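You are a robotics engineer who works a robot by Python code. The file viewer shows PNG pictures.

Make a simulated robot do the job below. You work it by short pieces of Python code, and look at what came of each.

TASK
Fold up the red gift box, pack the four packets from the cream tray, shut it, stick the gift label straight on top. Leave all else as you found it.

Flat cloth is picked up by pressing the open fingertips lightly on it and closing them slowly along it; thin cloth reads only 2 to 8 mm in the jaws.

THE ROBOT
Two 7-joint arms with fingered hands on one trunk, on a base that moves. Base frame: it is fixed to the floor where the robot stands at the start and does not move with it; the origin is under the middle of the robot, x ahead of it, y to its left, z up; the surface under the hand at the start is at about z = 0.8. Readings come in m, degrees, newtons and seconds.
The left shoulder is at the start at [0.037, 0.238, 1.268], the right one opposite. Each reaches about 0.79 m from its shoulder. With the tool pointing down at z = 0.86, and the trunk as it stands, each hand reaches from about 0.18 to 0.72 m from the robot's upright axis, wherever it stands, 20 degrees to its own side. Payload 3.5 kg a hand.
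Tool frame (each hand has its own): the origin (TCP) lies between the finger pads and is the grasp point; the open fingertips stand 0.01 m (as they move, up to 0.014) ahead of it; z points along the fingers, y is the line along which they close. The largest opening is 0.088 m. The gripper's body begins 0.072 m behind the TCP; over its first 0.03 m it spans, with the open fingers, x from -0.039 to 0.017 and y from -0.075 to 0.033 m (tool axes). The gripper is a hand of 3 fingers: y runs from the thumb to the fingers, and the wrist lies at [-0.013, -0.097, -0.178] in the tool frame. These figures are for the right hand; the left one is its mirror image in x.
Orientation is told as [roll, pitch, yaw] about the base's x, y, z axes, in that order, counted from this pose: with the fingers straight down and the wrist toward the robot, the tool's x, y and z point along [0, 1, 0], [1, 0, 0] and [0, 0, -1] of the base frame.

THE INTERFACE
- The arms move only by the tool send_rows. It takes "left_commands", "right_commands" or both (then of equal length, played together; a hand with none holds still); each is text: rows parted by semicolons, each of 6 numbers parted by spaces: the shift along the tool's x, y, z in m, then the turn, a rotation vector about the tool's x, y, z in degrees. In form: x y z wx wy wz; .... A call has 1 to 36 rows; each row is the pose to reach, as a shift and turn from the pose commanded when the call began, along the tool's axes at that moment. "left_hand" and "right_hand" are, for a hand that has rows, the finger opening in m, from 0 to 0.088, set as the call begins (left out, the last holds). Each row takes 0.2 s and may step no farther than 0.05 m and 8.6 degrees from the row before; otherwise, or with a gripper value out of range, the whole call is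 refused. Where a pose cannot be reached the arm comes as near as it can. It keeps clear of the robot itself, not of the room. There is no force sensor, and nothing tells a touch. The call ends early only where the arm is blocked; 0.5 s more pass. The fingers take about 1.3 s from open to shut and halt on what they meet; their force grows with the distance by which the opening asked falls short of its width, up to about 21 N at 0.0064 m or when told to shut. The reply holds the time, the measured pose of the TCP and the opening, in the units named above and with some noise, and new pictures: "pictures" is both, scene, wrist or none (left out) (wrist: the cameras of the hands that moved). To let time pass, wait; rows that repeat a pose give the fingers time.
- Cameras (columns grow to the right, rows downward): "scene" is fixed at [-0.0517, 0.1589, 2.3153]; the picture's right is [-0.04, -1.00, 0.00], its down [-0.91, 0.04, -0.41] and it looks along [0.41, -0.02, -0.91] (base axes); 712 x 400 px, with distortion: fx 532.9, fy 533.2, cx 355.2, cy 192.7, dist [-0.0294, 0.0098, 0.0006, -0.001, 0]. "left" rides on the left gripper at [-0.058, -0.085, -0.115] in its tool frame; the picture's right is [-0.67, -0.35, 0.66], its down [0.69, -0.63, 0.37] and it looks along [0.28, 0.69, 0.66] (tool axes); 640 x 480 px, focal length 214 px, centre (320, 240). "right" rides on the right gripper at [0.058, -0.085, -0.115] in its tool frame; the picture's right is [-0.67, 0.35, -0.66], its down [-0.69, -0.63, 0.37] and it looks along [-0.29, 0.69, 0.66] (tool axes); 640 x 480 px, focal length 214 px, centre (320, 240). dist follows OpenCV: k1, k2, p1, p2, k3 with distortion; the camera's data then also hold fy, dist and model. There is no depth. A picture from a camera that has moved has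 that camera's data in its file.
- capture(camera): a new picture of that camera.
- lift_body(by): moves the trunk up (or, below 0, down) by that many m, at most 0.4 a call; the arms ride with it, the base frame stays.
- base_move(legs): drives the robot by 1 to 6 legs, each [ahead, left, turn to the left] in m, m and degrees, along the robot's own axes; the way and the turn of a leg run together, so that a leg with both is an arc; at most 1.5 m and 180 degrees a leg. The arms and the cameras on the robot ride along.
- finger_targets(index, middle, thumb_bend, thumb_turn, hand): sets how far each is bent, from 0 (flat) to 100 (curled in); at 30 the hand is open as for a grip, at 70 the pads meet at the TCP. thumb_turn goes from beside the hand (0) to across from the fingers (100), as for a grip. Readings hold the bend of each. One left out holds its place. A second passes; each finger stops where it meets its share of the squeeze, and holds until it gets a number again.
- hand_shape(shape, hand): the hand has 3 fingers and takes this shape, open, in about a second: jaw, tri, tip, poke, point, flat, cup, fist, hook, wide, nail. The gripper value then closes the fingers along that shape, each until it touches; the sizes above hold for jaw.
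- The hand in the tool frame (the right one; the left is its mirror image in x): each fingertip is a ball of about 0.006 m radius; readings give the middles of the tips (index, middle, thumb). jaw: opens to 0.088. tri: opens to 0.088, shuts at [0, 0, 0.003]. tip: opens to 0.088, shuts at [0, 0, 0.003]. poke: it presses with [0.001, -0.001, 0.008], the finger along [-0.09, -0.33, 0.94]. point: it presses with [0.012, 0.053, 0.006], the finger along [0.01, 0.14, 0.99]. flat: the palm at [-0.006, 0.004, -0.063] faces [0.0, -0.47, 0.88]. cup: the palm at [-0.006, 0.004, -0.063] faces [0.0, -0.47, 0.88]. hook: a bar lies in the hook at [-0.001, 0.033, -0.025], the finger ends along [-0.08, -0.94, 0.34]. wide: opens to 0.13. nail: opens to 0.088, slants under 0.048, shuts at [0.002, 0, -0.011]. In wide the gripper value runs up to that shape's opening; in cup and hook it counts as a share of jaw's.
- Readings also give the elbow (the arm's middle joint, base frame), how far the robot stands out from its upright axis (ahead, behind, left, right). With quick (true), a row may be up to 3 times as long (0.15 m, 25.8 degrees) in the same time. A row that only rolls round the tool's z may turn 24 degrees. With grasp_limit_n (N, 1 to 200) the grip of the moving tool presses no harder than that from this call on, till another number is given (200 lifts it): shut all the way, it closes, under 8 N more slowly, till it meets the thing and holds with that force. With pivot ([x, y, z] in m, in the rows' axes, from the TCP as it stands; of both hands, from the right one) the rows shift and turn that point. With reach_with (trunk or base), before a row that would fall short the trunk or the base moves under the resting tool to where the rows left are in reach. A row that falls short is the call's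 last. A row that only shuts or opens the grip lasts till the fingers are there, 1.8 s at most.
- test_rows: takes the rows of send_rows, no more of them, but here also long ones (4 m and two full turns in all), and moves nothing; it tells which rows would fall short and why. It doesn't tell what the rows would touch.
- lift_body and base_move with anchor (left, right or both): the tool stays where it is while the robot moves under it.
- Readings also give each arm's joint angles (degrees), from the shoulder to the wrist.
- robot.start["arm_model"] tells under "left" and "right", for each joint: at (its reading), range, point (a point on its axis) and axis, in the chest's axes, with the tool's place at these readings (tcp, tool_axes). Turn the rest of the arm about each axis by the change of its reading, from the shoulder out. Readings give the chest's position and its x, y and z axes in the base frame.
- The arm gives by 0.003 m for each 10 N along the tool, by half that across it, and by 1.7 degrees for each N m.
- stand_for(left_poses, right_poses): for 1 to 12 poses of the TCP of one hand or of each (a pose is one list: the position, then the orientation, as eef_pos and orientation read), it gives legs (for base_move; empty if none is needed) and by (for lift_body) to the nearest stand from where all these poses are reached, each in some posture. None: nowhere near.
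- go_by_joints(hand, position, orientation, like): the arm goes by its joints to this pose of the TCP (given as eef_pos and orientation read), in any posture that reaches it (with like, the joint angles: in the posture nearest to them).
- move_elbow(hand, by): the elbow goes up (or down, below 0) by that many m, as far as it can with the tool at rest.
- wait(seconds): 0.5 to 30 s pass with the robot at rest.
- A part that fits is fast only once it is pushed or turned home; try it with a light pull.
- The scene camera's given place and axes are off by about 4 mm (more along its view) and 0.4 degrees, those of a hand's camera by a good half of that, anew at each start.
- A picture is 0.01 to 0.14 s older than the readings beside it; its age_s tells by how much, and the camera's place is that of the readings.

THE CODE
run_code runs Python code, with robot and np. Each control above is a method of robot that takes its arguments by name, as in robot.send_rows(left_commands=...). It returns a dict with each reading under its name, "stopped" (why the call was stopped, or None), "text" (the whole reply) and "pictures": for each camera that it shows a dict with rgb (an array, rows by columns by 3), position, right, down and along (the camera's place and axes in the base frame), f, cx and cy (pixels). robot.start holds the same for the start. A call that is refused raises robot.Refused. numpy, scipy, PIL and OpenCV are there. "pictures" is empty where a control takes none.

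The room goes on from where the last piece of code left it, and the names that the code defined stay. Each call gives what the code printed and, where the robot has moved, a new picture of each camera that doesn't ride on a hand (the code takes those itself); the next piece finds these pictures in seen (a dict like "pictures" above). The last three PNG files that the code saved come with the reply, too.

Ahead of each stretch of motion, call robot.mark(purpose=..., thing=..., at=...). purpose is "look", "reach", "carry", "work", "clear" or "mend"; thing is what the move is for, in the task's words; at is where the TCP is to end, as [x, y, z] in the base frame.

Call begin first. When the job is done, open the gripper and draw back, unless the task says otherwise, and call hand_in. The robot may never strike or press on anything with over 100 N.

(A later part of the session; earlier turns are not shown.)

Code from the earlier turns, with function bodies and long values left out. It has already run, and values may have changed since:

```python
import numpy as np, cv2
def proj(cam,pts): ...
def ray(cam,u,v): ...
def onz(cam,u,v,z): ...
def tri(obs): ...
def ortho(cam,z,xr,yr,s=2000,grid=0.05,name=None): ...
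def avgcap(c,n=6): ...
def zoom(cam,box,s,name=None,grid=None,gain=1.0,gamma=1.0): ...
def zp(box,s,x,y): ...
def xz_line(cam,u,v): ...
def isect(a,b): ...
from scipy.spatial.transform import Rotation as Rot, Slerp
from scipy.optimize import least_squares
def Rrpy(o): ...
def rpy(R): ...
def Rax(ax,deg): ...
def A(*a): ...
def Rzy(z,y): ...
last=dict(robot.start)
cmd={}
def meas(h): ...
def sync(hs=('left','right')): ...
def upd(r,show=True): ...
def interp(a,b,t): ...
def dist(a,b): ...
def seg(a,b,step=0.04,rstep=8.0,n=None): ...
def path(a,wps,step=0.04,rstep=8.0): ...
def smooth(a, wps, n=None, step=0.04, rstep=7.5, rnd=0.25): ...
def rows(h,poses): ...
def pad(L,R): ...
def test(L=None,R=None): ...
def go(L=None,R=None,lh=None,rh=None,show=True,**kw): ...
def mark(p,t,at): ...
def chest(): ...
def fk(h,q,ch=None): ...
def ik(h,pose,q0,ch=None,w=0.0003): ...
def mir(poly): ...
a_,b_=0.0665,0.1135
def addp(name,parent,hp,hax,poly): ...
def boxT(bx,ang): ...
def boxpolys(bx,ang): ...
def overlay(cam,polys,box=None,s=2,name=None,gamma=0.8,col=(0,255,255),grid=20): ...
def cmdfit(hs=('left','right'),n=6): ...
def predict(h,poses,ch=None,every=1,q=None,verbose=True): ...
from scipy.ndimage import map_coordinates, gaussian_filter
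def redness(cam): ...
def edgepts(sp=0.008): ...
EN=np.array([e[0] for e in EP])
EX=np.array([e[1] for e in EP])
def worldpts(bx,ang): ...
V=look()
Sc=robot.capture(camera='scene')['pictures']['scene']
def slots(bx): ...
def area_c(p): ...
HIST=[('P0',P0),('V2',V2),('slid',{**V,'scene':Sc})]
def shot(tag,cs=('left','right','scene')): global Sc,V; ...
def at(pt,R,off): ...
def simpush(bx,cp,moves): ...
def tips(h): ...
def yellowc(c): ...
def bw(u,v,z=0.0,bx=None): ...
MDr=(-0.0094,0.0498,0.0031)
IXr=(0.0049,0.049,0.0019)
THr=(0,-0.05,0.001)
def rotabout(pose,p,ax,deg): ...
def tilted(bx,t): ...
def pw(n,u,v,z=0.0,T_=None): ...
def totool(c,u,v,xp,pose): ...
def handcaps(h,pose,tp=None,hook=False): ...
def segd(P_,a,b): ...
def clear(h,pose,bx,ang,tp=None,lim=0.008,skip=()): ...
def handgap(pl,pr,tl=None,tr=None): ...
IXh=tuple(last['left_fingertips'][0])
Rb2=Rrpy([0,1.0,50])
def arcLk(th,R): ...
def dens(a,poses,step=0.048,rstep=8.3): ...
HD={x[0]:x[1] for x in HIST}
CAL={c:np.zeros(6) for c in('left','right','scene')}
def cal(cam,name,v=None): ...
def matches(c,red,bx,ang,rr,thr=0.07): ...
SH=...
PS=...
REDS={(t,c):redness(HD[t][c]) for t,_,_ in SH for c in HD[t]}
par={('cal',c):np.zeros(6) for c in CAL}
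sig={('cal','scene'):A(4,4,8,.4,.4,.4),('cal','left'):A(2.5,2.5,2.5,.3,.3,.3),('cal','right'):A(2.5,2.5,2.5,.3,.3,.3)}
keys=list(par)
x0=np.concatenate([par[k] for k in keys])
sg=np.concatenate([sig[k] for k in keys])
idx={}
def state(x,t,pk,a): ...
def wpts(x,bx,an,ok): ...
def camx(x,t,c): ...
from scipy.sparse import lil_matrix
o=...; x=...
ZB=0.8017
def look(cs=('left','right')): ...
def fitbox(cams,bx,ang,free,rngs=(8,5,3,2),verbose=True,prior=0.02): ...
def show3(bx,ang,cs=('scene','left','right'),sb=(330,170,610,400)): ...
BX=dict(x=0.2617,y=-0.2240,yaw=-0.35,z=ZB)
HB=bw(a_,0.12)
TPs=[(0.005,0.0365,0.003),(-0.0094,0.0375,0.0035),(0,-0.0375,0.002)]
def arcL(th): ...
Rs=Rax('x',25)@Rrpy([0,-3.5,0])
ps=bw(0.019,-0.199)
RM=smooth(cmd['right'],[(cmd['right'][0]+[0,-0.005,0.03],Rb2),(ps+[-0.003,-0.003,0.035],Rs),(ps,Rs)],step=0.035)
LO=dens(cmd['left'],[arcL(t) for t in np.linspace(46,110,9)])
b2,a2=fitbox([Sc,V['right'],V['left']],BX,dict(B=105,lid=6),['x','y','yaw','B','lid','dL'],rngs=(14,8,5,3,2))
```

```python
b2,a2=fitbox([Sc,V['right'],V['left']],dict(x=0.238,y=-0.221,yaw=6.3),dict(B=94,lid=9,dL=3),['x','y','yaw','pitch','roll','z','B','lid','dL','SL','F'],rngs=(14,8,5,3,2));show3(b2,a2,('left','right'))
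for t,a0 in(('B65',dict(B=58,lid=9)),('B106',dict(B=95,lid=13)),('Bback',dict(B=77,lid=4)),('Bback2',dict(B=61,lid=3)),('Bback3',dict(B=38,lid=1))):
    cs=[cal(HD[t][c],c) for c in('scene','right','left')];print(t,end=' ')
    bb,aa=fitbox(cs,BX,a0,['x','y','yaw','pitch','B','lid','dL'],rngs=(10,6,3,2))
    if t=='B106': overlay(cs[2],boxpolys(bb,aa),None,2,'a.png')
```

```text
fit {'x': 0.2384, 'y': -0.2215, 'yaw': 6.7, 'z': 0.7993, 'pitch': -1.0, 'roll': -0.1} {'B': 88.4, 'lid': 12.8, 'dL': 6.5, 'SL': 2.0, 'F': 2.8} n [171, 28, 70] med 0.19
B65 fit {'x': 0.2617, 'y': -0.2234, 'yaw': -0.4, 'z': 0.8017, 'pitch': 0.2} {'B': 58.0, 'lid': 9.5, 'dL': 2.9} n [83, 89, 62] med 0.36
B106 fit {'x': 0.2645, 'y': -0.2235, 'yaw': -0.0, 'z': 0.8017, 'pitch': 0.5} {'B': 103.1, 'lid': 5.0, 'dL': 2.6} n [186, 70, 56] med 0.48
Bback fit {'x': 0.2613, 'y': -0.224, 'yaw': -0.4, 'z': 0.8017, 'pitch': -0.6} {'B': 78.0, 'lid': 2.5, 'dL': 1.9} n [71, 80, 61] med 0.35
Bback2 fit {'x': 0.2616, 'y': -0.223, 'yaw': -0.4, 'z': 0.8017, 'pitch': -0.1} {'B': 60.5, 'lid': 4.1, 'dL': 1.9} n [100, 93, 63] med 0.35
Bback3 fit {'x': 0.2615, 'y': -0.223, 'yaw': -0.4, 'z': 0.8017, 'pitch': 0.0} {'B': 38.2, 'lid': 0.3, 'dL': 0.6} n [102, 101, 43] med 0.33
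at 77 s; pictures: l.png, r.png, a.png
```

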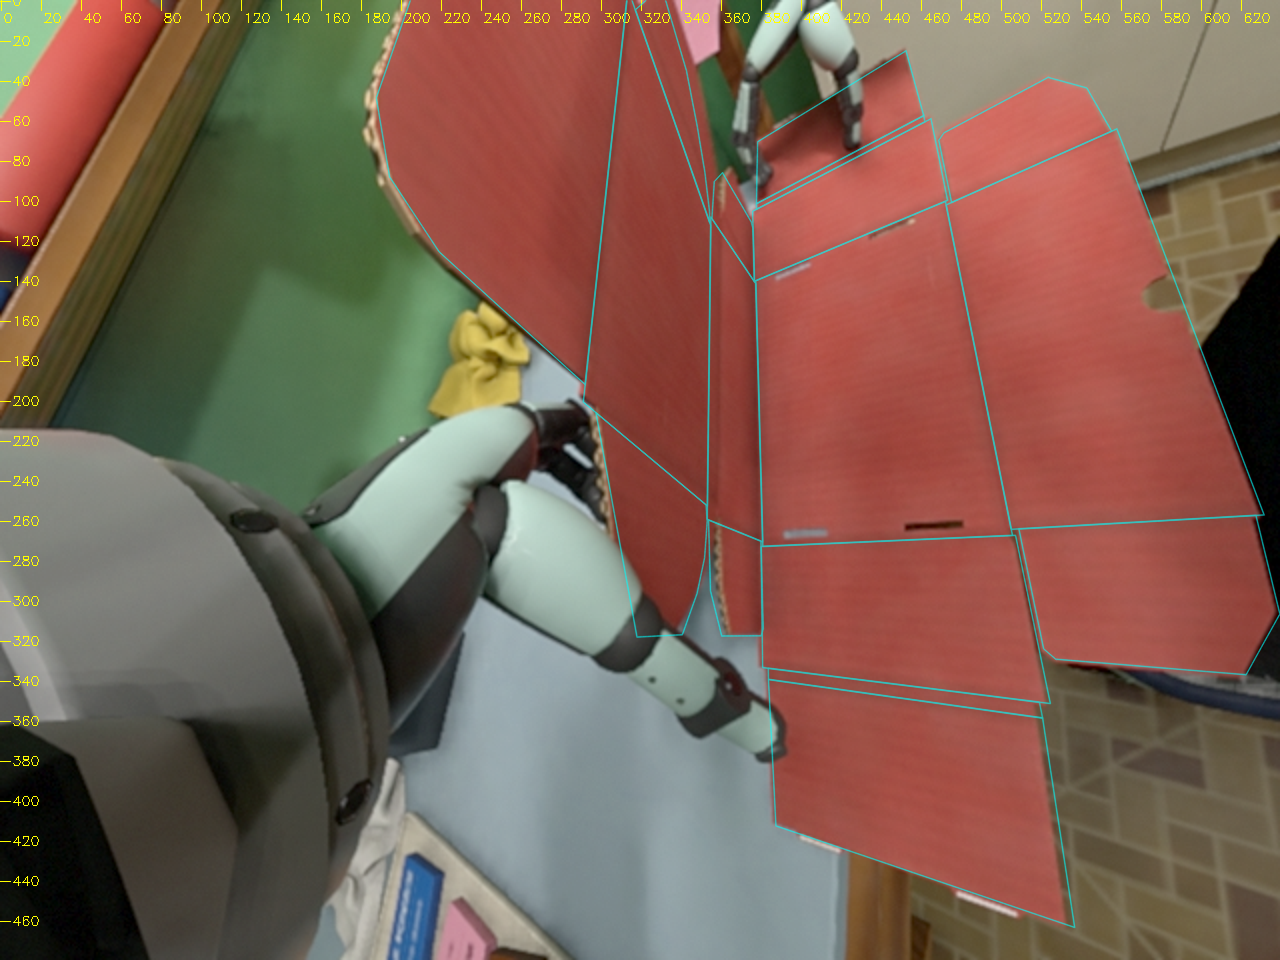

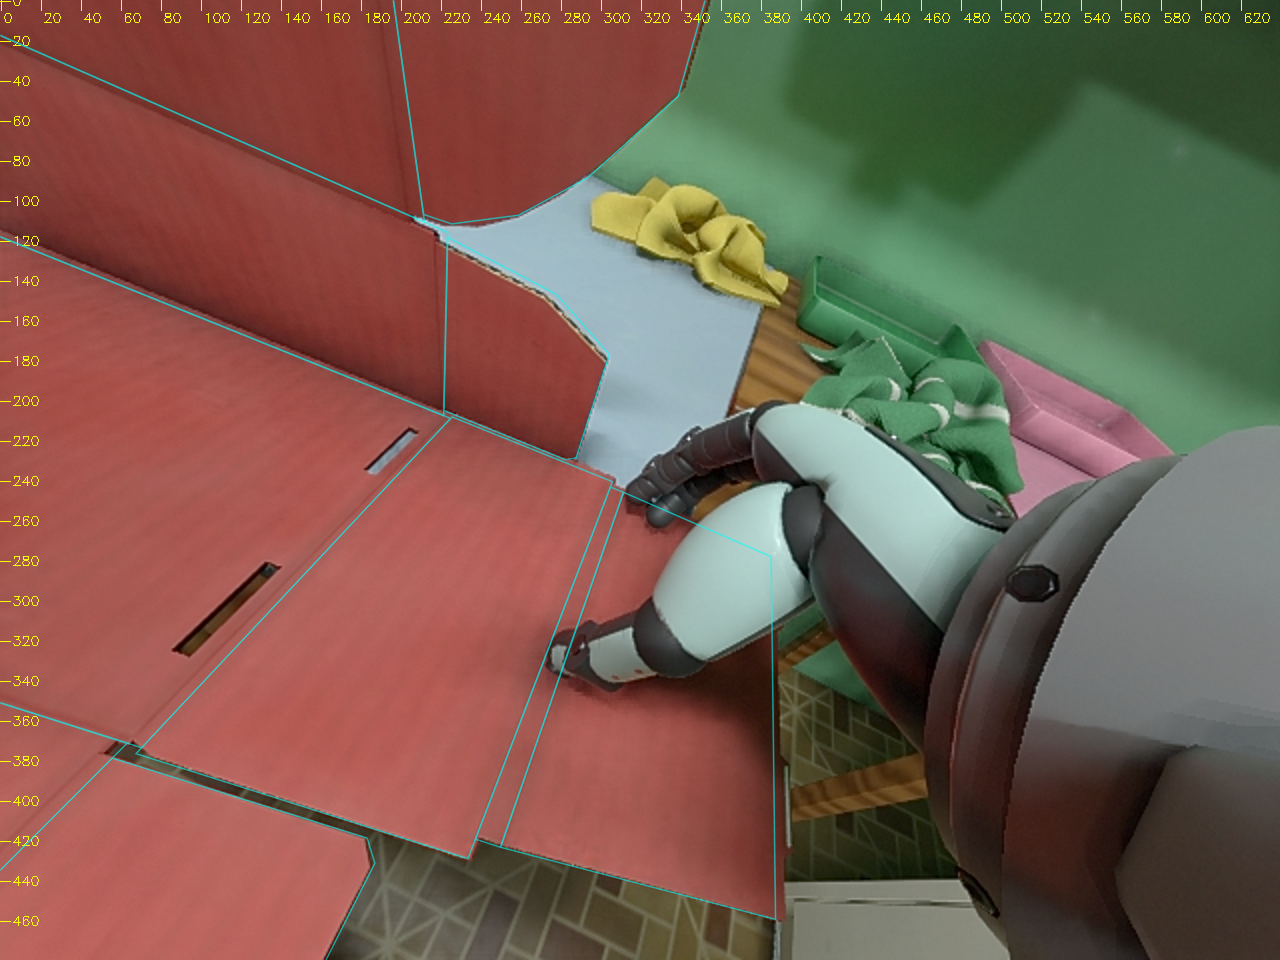

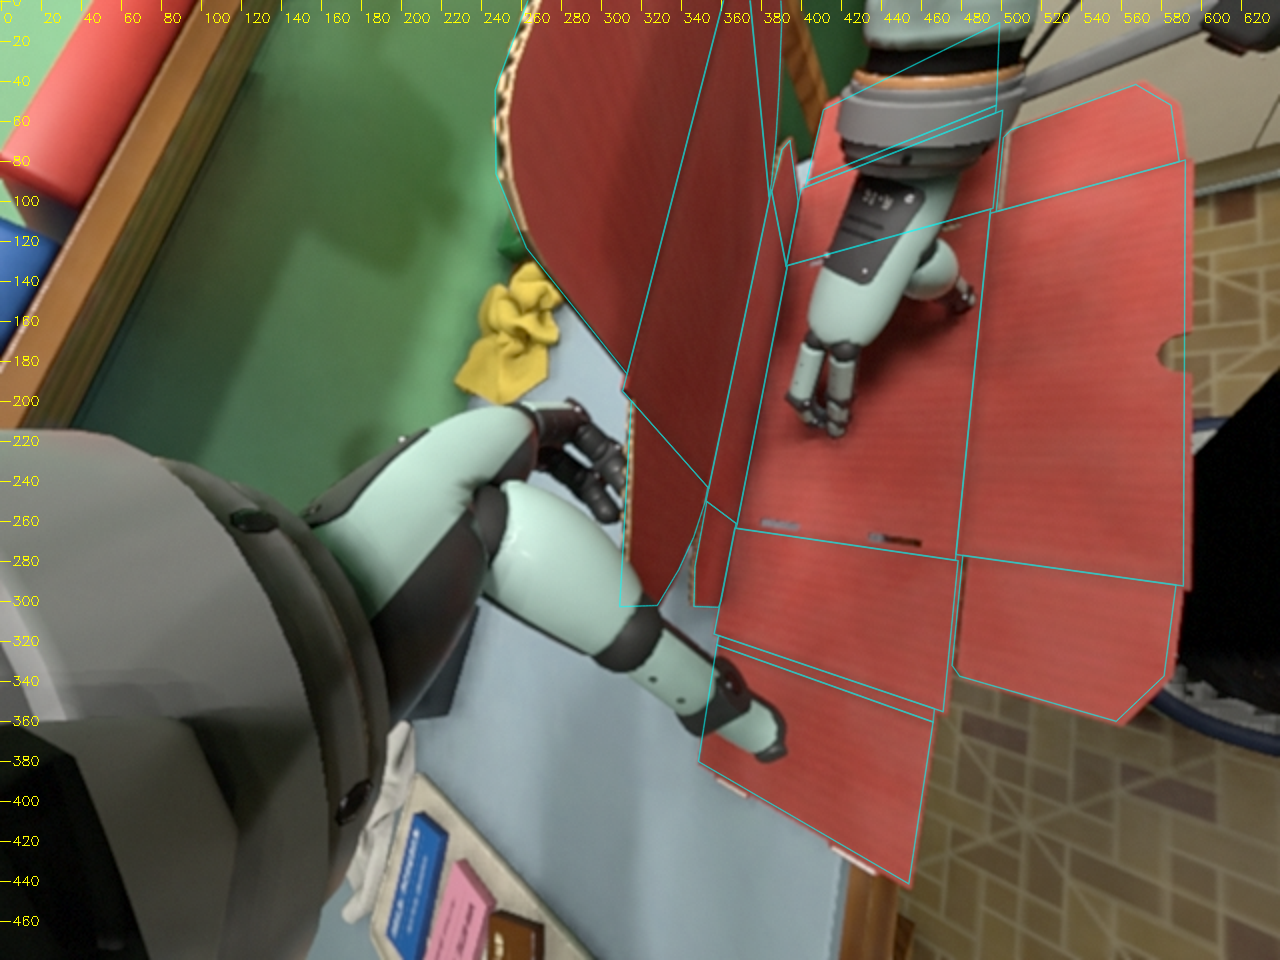

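```python
BX=dict(x=0.2384,y=-0.2215,yaw=6.7,z=ZB)
def arcB(th,r,v,R):
    t=np.radians(th);return at(bw(a_+r*np.cos(t)+0.0085*np.sin(t),v,r*np.sin(t)-0.0085*np.cos(t)+0.001),R,IXh)
pi_=cmd['left'][0]+cmd['left'][1]@A(*IXh);Rb_,tb_=boxT(BX,{})['base'];print(Rb_.T@(pi_-tb_))
ths=np.linspace(97,20,12)[1:]
LD=[arcB(t,np.interp(t,[20,55,97],[0.184,0.175,0.168]),0.123,Rrpy([0,np.interp(t,[20,97],[14,8]),np.interp(t,[20,97],[-8,-45])])) for t in ths]
for t,p in list(zip(ths,LD))[::3]: print(round(t),clear('left',p,BX,dict(B=t)),'|',clear('left',p,BX,dict(B=max(t,35))))
mark('mend','red gift box: back wall let down',LD[-1][0])
go(dens(cmd['left'],LD[:9]));shot('Bdown34');print(ths[8])
b2,a2=fitbox([Sc,V['right'],V['left']],BX,dict(B=35,lid=0),['x','y','yaw','B','lid','dL'],rngs=(14,8,5,3,2));show3(b2,a2)
```

```text
[0.0534 0.1161 0.1659]
90 index3/dL:2 index1/lid:8 | index3/dL:2 index1/lid:8
69 index1/lid:0 index3/dL:2 index1/dL:4 index1/tuck:5 | index1/lid:0 index3/dL:2 index1/dL:4 index1/tuck:5
48 index1/lid:-1 index3/dL:1 index1/dL:3 index1/tuck:4 index2/lid:5 index2/dL:6 | index1/lid:-1 index3/dL:1 index1/dL:3 index1/tuck:4 index2/lid:5 index2/dL:6
27 index3/dL:1 index1/lid:2 index2/dL:3 index2/lid:4 index1/tuck:6 index1/dL:7 index2/tuck:8 | palm/dL:3 index1/lid:5 palm/lid:7
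t 78.9 stopped None
left [ 0.4163 -0.0593  0.8873] [  0.   13.2 -14.7] err mm [ 0.7 -0.9 -1.1] 0.3deg gap 0.0738 [60.0, 53.0, 10.0, 94.0] q [68.2, 50.3, -53.4, 92.0, 87.7, -90.3, 64.6] elb [0.166, 0.1692, 1.0677]
right [ 0.2785 -0.424   0.8131] [24.9 -3.1 -1.3] err mm [-1.  -0.9  2.8] 0.2deg gap 0.0588 [42.0, 44.0, 45.0, 99.0] q [8.9, 45.4, -17.0, 127.0, 52.0, -70.2, 70.6] elb [-0.0575, -0.6756, 0.9165]
  | left joints allow a turn about the tool's z of: [100.0, -110.0]
34.0
fit {'x': 0.2378, 'y': -0.2217, 'yaw': 6.8, 'z': 0.8017} {'B': 40.2, 'lid': -1.3, 'dL': 0.6} n [102, 56, 33] med 0.30
at 79 s; pictures: scene, a.png, l.png, r.png
```

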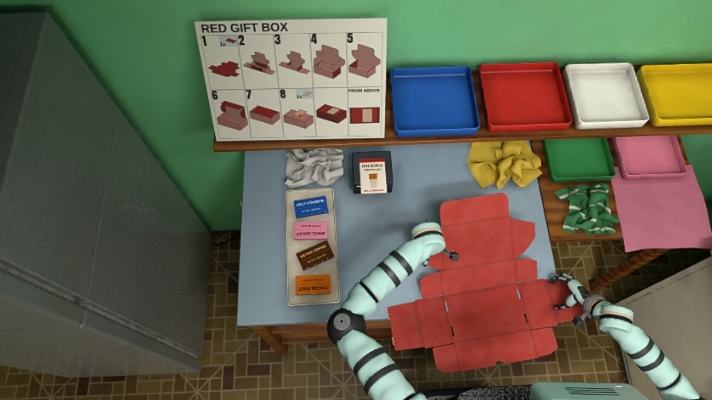

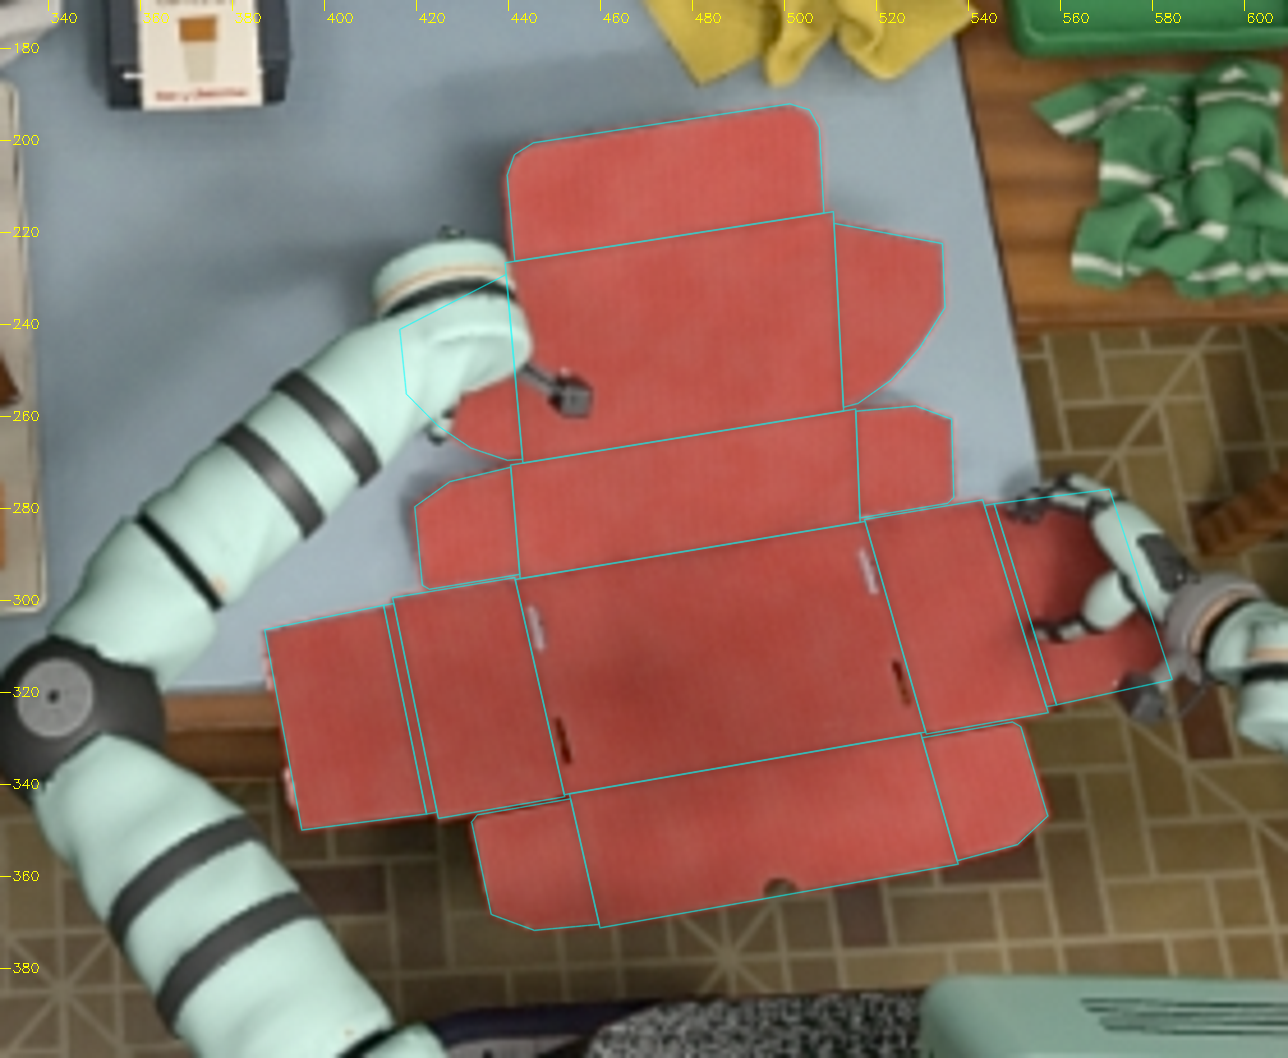

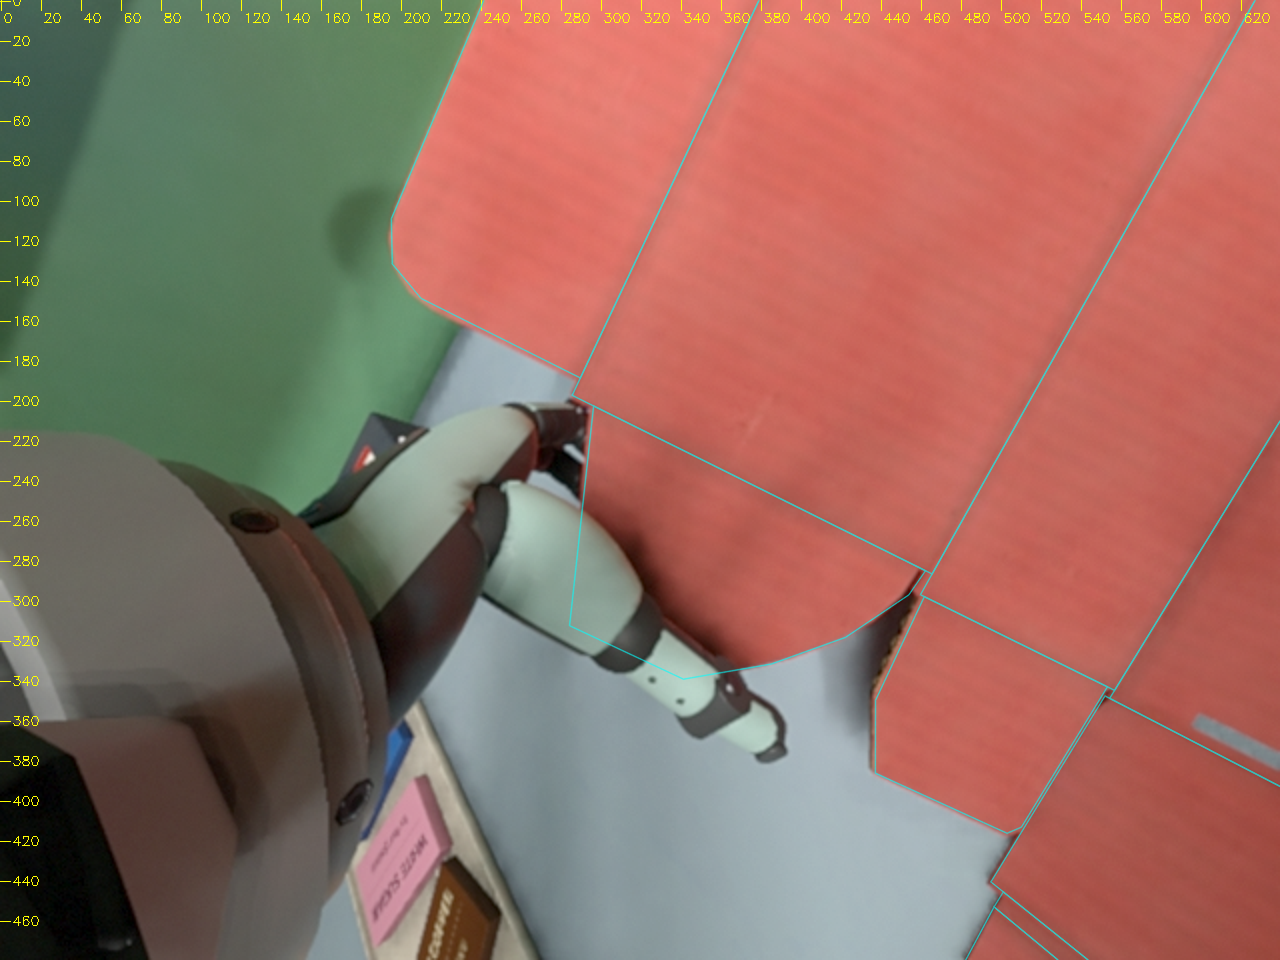

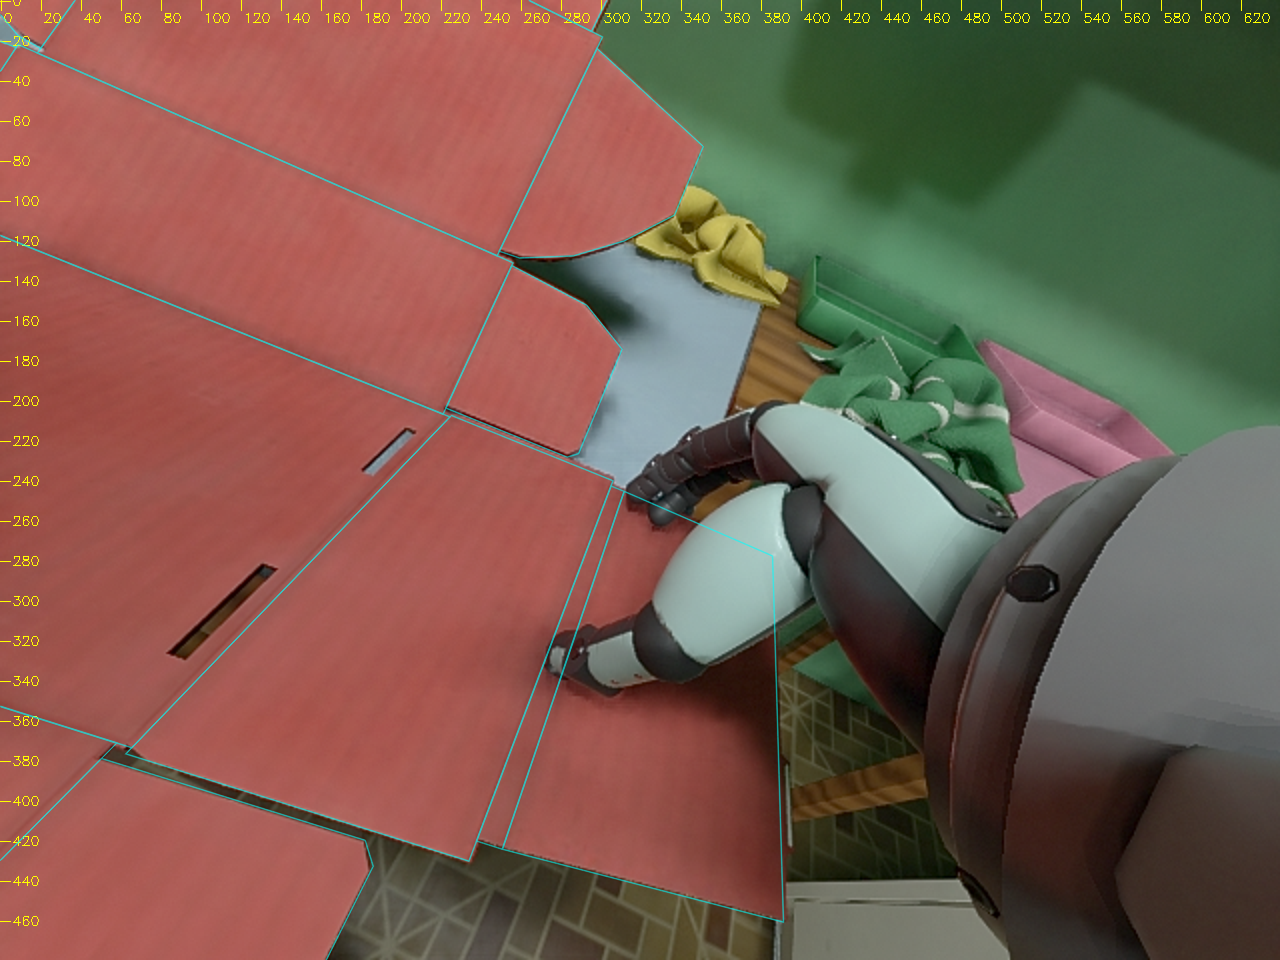

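```python
BX=dict(x=0.2378,y=-0.2217,yaw=6.8,z=ZB);ANG=dict(B=40.2,lid=-1.3)
p,R=cmd['left']
LX=smooth(cmd['left'],[(p+[0.004,0.04,-0.003],R),(p+[-0.01,0.10,0.01],Rrpy([0,12,-35]))],step=0.025)
for q in LX: print(clear('left',q,BX,ANG),end=' | ')
mark('clear','red gift box: lid flap',LX[-1][0])
go(L=LX)
mark('mend','red gift box: pushed back onto the table',[0.125,-0.17,0.79])
r=robot.base_move(legs=[[-0.055,0,0]],anchor='right');upd(r,False);cmdfit();upd(r);print(last['robot x, y, heading'])
shot('backed2');BX,ANG=fitbox([Sc,V['right'],V['left']],BX,ANG,['x','y','yaw','B','lid'],rngs=(14,8,5,3,2));show3(BX,ANG,('scene',));print(last['left_fingertips'])
def hookF(th,r,v,yw,pit=12,off=0.0085,bx=None):
    bx=bx or BX;t=np.radians(th)
    return at(bw(-a_-r*np.cos(t)-off*np.sin(t),v,r*np.sin(t)-off*np.cos(t),bx),Rrpy([0,pit,yw+bx['yaw']]),IXh)
P1=hookF(-3,0.069,0.05,-165);P0_=hookF(-2.3,0.095,0.05,-165)
LT=smooth(cmd['left'],[(A(0.24,0.03,0.92),Rrpy([0,12,-85])),(P0_[0]+[0,0.02,0.07],Rrpy([0,12,-150])),P0_],step=0.04)
for q in LT[::2]+[P0_,P1]: print(np.round(q[0],3),clear('left',q,BX,ANG))
predict('left',LT+[P1]);print(len(LT),test(L=LT+[P1]))
```

```text
|  |  |  |  |  | t 80.6 stopped None
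left [0.4057 0.0409 0.8986] [  0.1  11.9 -35.2] err mm [ 0.1 -0.7  0.2] 0.3deg gap 0.0738 [60.0, 53.0, 10.0, 94.0] q [59.8, 62.5, -44.2, 90.9, 100.5, -82.9, 25.0] elb [0.1187, 0.2295, 1.0744]
right [ 0.2784 -0.4239  0.8131] [24.9 -3.1 -1.3] err mm [-1.1 -0.8  2.8] 0.2deg gap 0.0592 [42.0, 44.0, 45.0, 99.0] q [8.9, 45.4, -17.0, 126.9, 52.1, -70.2, 70.6] elb [-0.0589, -0.673, 0.917]
  | left joints allow a turn about the tool's z of: [90.0, -140.0]
left cmd [0.3522 0.0404 0.8983] [  0.14  11.96 -34.94] vs tracked [-53.4  -1.2  -0.1] 0.14
right cmd [ 0.2791 -0.4229  0.8139] [24.95 -3.16 -1.34] vs tracked [-0.4  0.2  3.6] 0.16
t 82.5 stopped None
left [0.3532 0.0398 0.8972] [  0.1  12.1 -35. ] err mm [ 1.  -0.6 -1.1] 0.2deg gap 0.0738 [60.0, 53.0, 10.0, 94.0] q [59.8, 62.5, -44.2, 90.9, 100.5, -83.0, 25.2] elb [0.0602, 0.23, 1.0775]
right [ 0.2791 -0.4215  0.815 ] [24.9 -3.1 -1.3] err mm [-0.   1.4  1.1] 0.1deg gap 0.0592 [42.0, 44.0, 44.0, 99.0] q [18.4, 43.8, -18.9, 116.3, 55.4, -69.1, 67.3] elb [-0.0648, -0.6632, 0.9142]
[-0.2099, -0.2277, 0.3]
fit {'x': 0.2373, 'y': -0.2215, 'yaw': 6.7, 'z': 0.8017} {'B': 37.7, 'lid': 2.0} n [116, 55, 58] med 0.34
[[-0.007, 0.0281, -0.0139], [0.0093, 0.0308, -0.0089], [-0.0037, -0.0609, -0.0029]]
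[0.342 0.039 0.9  ] 
[0.309 0.036 0.907] 
[0.276 0.029 0.911] 
[0.244 0.012 0.91 ] 
[ 0.212 -0.017  0.902] 
[ 0.18  -0.056  0.89 ] 
[ 0.149 -0.1    0.873] 
[ 0.12  -0.144  0.851] 
[ 0.103 -0.181  0.798] thumb3/F:4 middle3/F:5 thumb3/base:6
[ 0.103 -0.186  0.781] thumb3/F:-7 thumb3/base:1
[ 0.129 -0.183  0.781] thumb3/base:-6 middle2/F:-2 index2/F:2 index3/F:2 middle3/F:2 middle1/F:4 thumb3/F:6
left max err 0.0mm 0.0deg elbow z min 0.958 end [0.095 0.098 0.964] wrist z 0.975 1.105 q [  56.   30.  -61.  104.  117. -112.  -44.]
18 every row is in reach
left fingertips at the last pose, as now bent (base frame): [[0.098, -0.188, 0.789], [0.102, -0.203, 0.783], [0.182, -0.157, 0.797]]
at 82 s; pictures: scene, a.png
```

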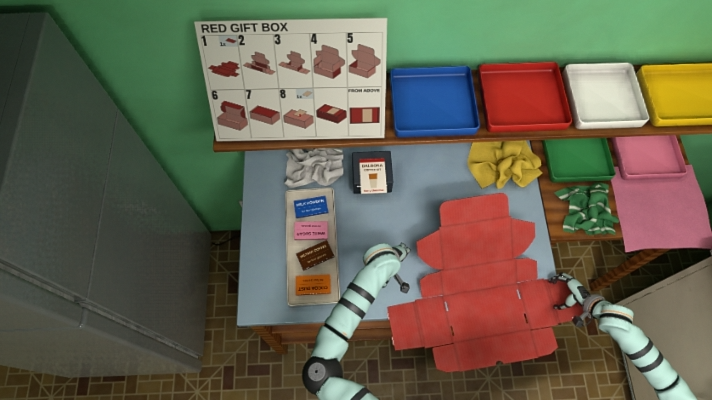

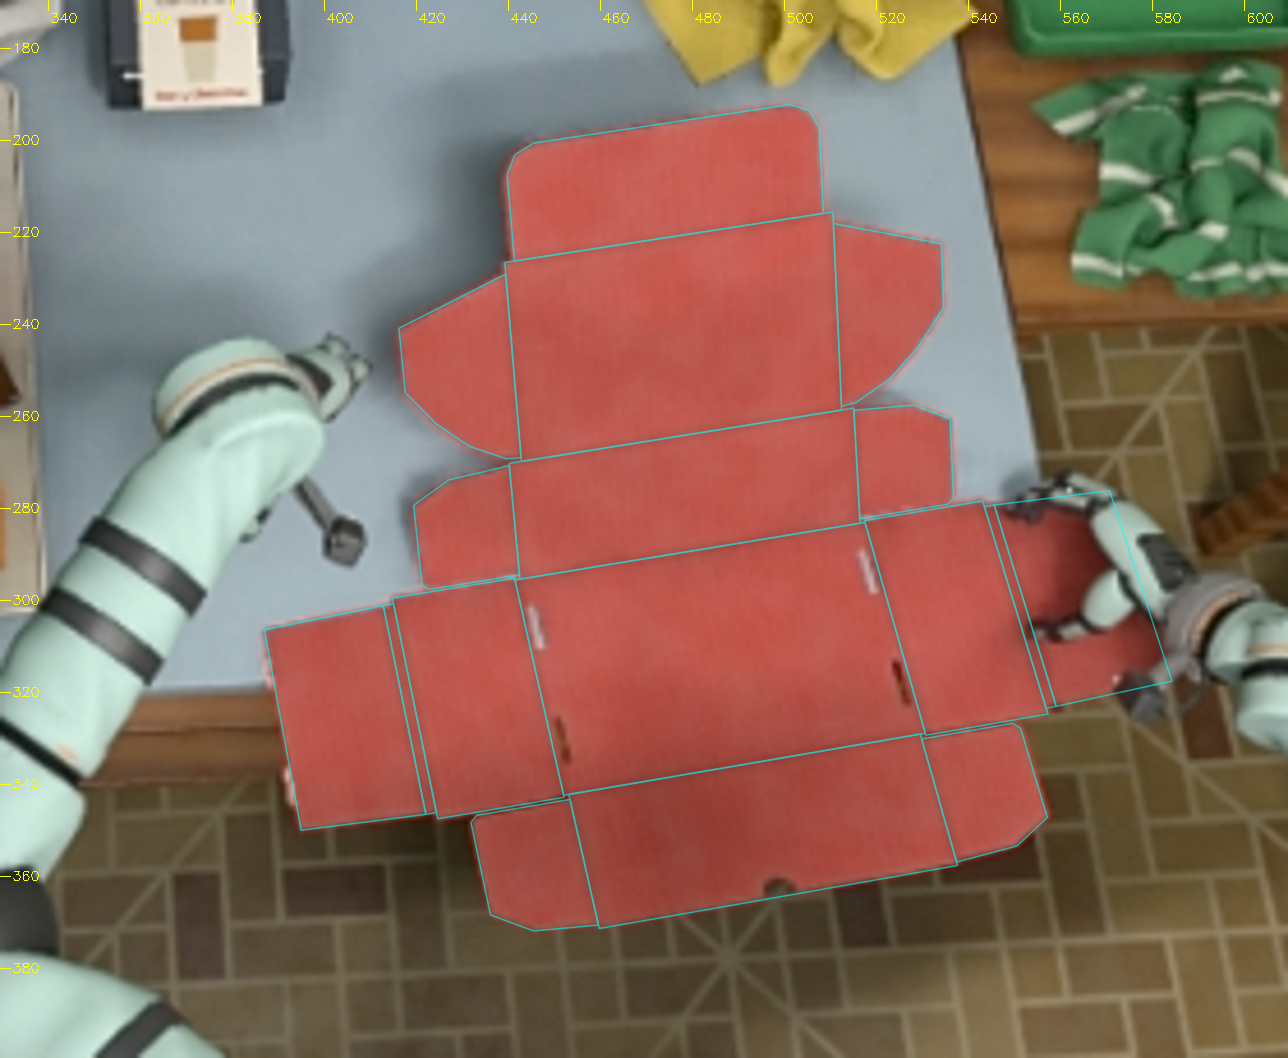

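```python
ANG=dict(B=39.5,lid=-1);IXh=tuple(last['left_fingertips'][0])
for pit in(24,28):
  for r_ in(0.095,0.072,0.068,0.064):
    print(pit,r_,clear('left',hookF(0,r_,0.05,-168,pit,off=0.011),BX,ANG))
BT=dict(x=0.262,y=-0.2235,yaw=0,z=ZB)
RH=Rrpy([0,-1.0,90]);ph=bw(0.043,-0.045,0,BT);ph[2]=0.809
TJ=[IXr,MDr,THr]
def arcF(th,bx):
    return hookF(th,np.interp(th,[0,50,120,172],[0.068,0.064,0.062,0.055]),0.05,np.interp(th,[0,60,120,172],[-168,-160,-125,-105]),np.interp(th,[0,40,100,172],[26,20,12,12]),np.interp(th,[0,10,110,172],[0.011,0.0085,0.0085,0.014]),bx)
for th in(0,20,40,60,80,100,120,140,160,172):
    p=arcF(th,BT);a2=dict(ANG,F=th)
    print(th,clear('left',p,BT,a2),'| R:',clear('right',(ph,RH),BT,a2,TJ,skip=('base',)),'| gap %.3f %s %s'%handgap(p,(ph,RH),None,TJ))
```

```text
24 0.095 thumb3/F:7
24 0.072 index3/F:3 middle2/F:5 middle3/F:6 index2/F:7 thumb3/base:7
24 0.068 index3/F:2 middle2/F:2 index2/F:4 middle3/F:5 middle1/F:7 thumb3/base:7
24 0.064 middle2/F:-1 index2/F:1 index3/F:2 middle1/F:3 middle3/F:4 thumb3/base:7 index1/F:8
28 0.095 
28 0.072 index3/F:4 middle2/F:6 middle3/F:7
28 0.068 index3/F:3 middle2/F:3 index2/F:5 middle3/F:6 middle1/F:7
28 0.064 middle2/F:0 index2/F:3 index3/F:3 middle1/F:4 middle3/F:5
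0 index3/F:3 middle2/F:3 index2/F:5 middle3/F:5 middle1/F:7 | R: thumb3/TABLE:0 middle3/TABLE:1 index3/TABLE:2 middle3/B:8 | gap 0.090 thumb3 index2
20 index3/F:1 middle2/F:3 middle3/F:5 index2/F:6 middle1/F:7 | R: thumb3/TABLE:0 middle3/TABLE:1 index3/TABLE:2 middle3/B:8 | gap 0.089 thumb3 index1
40 index3/F:1 middle3/F:3 middle2/F:6 | R: thumb3/TABLE:0 middle3/TABLE:1 index3/TABLE:2 middle3/B:8 | gap 0.084 thumb3 index1
60 middle3/F:0 index3/F:1 | R: thumb3/TABLE:0 middle3/TABLE:1 index3/TABLE:2 middle3/B:8 | gap 0.079 thumb3 index1
80 middle3/F:-4 index3/F:1 middle2/F:6 | R: thumb3/TABLE:0 middle3/TABLE:1 index3/TABLE:2 middle3/B:8 | gap 0.088 thumb3 index1
100 middle3/F:-5 index3/F:1 middle2/F:3 | R: thumb3/TABLE:0 middle3/TABLE:1 index3/TABLE:2 middle3/B:8 | gap 0.080 middle3 index1
120 middle3/F:-5 middle2/F:0 index3/F:2 | R: thumb3/TABLE:0 middle3/TABLE:1 index3/TABLE:2 middle3/B:8 | gap 0.060 middle3 index1
140 middle3/F:-7 middle2/F:1 index3/F:4 | R: thumb3/TABLE:0 middle3/TABLE:1 index3/TABLE:2 middle3/B:8 | gap 0.044 middle2 index1
160 middle3/F:-4 middle2/F:5 index3/F:6 | R: thumb3/TABLE:0 middle3/TABLE:1 index3/TABLE:2 middle3/B:8 | gap 0.029 middle1 index1
172 middle3/F:0 index3/F:7 middle2/F:8 | R: thumb3/TABLE:0 middle3/TABLE:1 index3/TABLE:2 middle3/B:8 | gap 0.023 middle1 index1
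at 82 s; pictures: none, as the robot has not moved
```

```python
P0_=hookF(0,0.097,0.05,-168,26,0.011);P1=hookF(0,0.068,0.05,-168,26,0.011)
LT=smooth(cmd['left'],[(A(0.24,0.03,0.92),Rrpy([0,16,-85])),(P0_[0]+[0,0.015,0.06],Rrpy([0,24,-155])),P0_],step=0.04)+seg(P0_,P1,step=0.015)
print([clear('left',q,BX,ANG) for q in LT])
P2=hookF(0,0.064,0.05,-168,26,0.011,BT)
LP=seg(P1,P2,step=0.008)
predict('left',LT+LP+[arcF(t,BT) for t in range(0,173,10)])
mark('mend','red gift box: pushed back onto the table',P2[0])
RR=[(cmd['right'][0]-[0,0,0.0008],cmd['right'][1])]
go(dens(cmd['left'],LT)+LP,RR);shot('pushed back');print(tips('left'))
b2,a2=fitbox([Sc,V['right'],V['left']],BT,ANG,['x','y','yaw','B','F'],rngs=(20,14,8,5,3,2));show3(b2,a2)
```

```text
['', '', '', '', '', '', '', '', '', '', '', '', '', '', '', '', '', 'middle3/F:7', '', 'index3/F:5', 'index3/F:3 middle2/F:3 index2/F:5 middle3/F:5 middle1/F:7']
left max err 0.0mm 0.0deg elbow z min 0.970 end [0.107 0.127 1.002] wrist z 0.993 1.108 q [ 60.  37. -52.  90. 110. -94. -23.]
t 88.7 stopped None
left [ 0.1633 -0.1743  0.7908] [   0.    25.9 -168. ] err mm [-0.3 -0.5  0.3] 0.1deg gap 0.0746 [59.0, 53.0, 10.0, 94.0] q [59.8, 30.8, -64.1, 108.0, 109.0, -116.8, -46.1] elb [0.1048, 0.0937, 0.9837]
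right [ 0.28   -0.4235  0.8145] [25.  -3.3 -1.5] err mm [ 0.9 -0.6  1.4] 0.2deg gap 0.061 [42.0, 42.0, 44.0, 98.0] q [18.3, 43.7, -18.8, 116.3, 55.1, -69.0, 67.5] elb [-0.0663, -0.6638, 0.9158]
  | left joints allow a turn about the tool's z of: [180.0, -150.0] / right joints allow a turn about the tool's z of: [70.0, -280.0]
[[ 0.1312 -0.174   0.791 ]
 [ 0.1343 -0.19    0.7854]
 [ 0.2149 -0.1596  0.82  ]]
fit {'x': 0.2581, 'y': -0.2166, 'yaw': 1.6, 'z': 0.8017} {'B': 38.8, 'lid': -1.0, 'F': 8.3} n [118, 72, 13] med 0.34
at 89 s; pictures: scene, a.png, l.png, r.png
```

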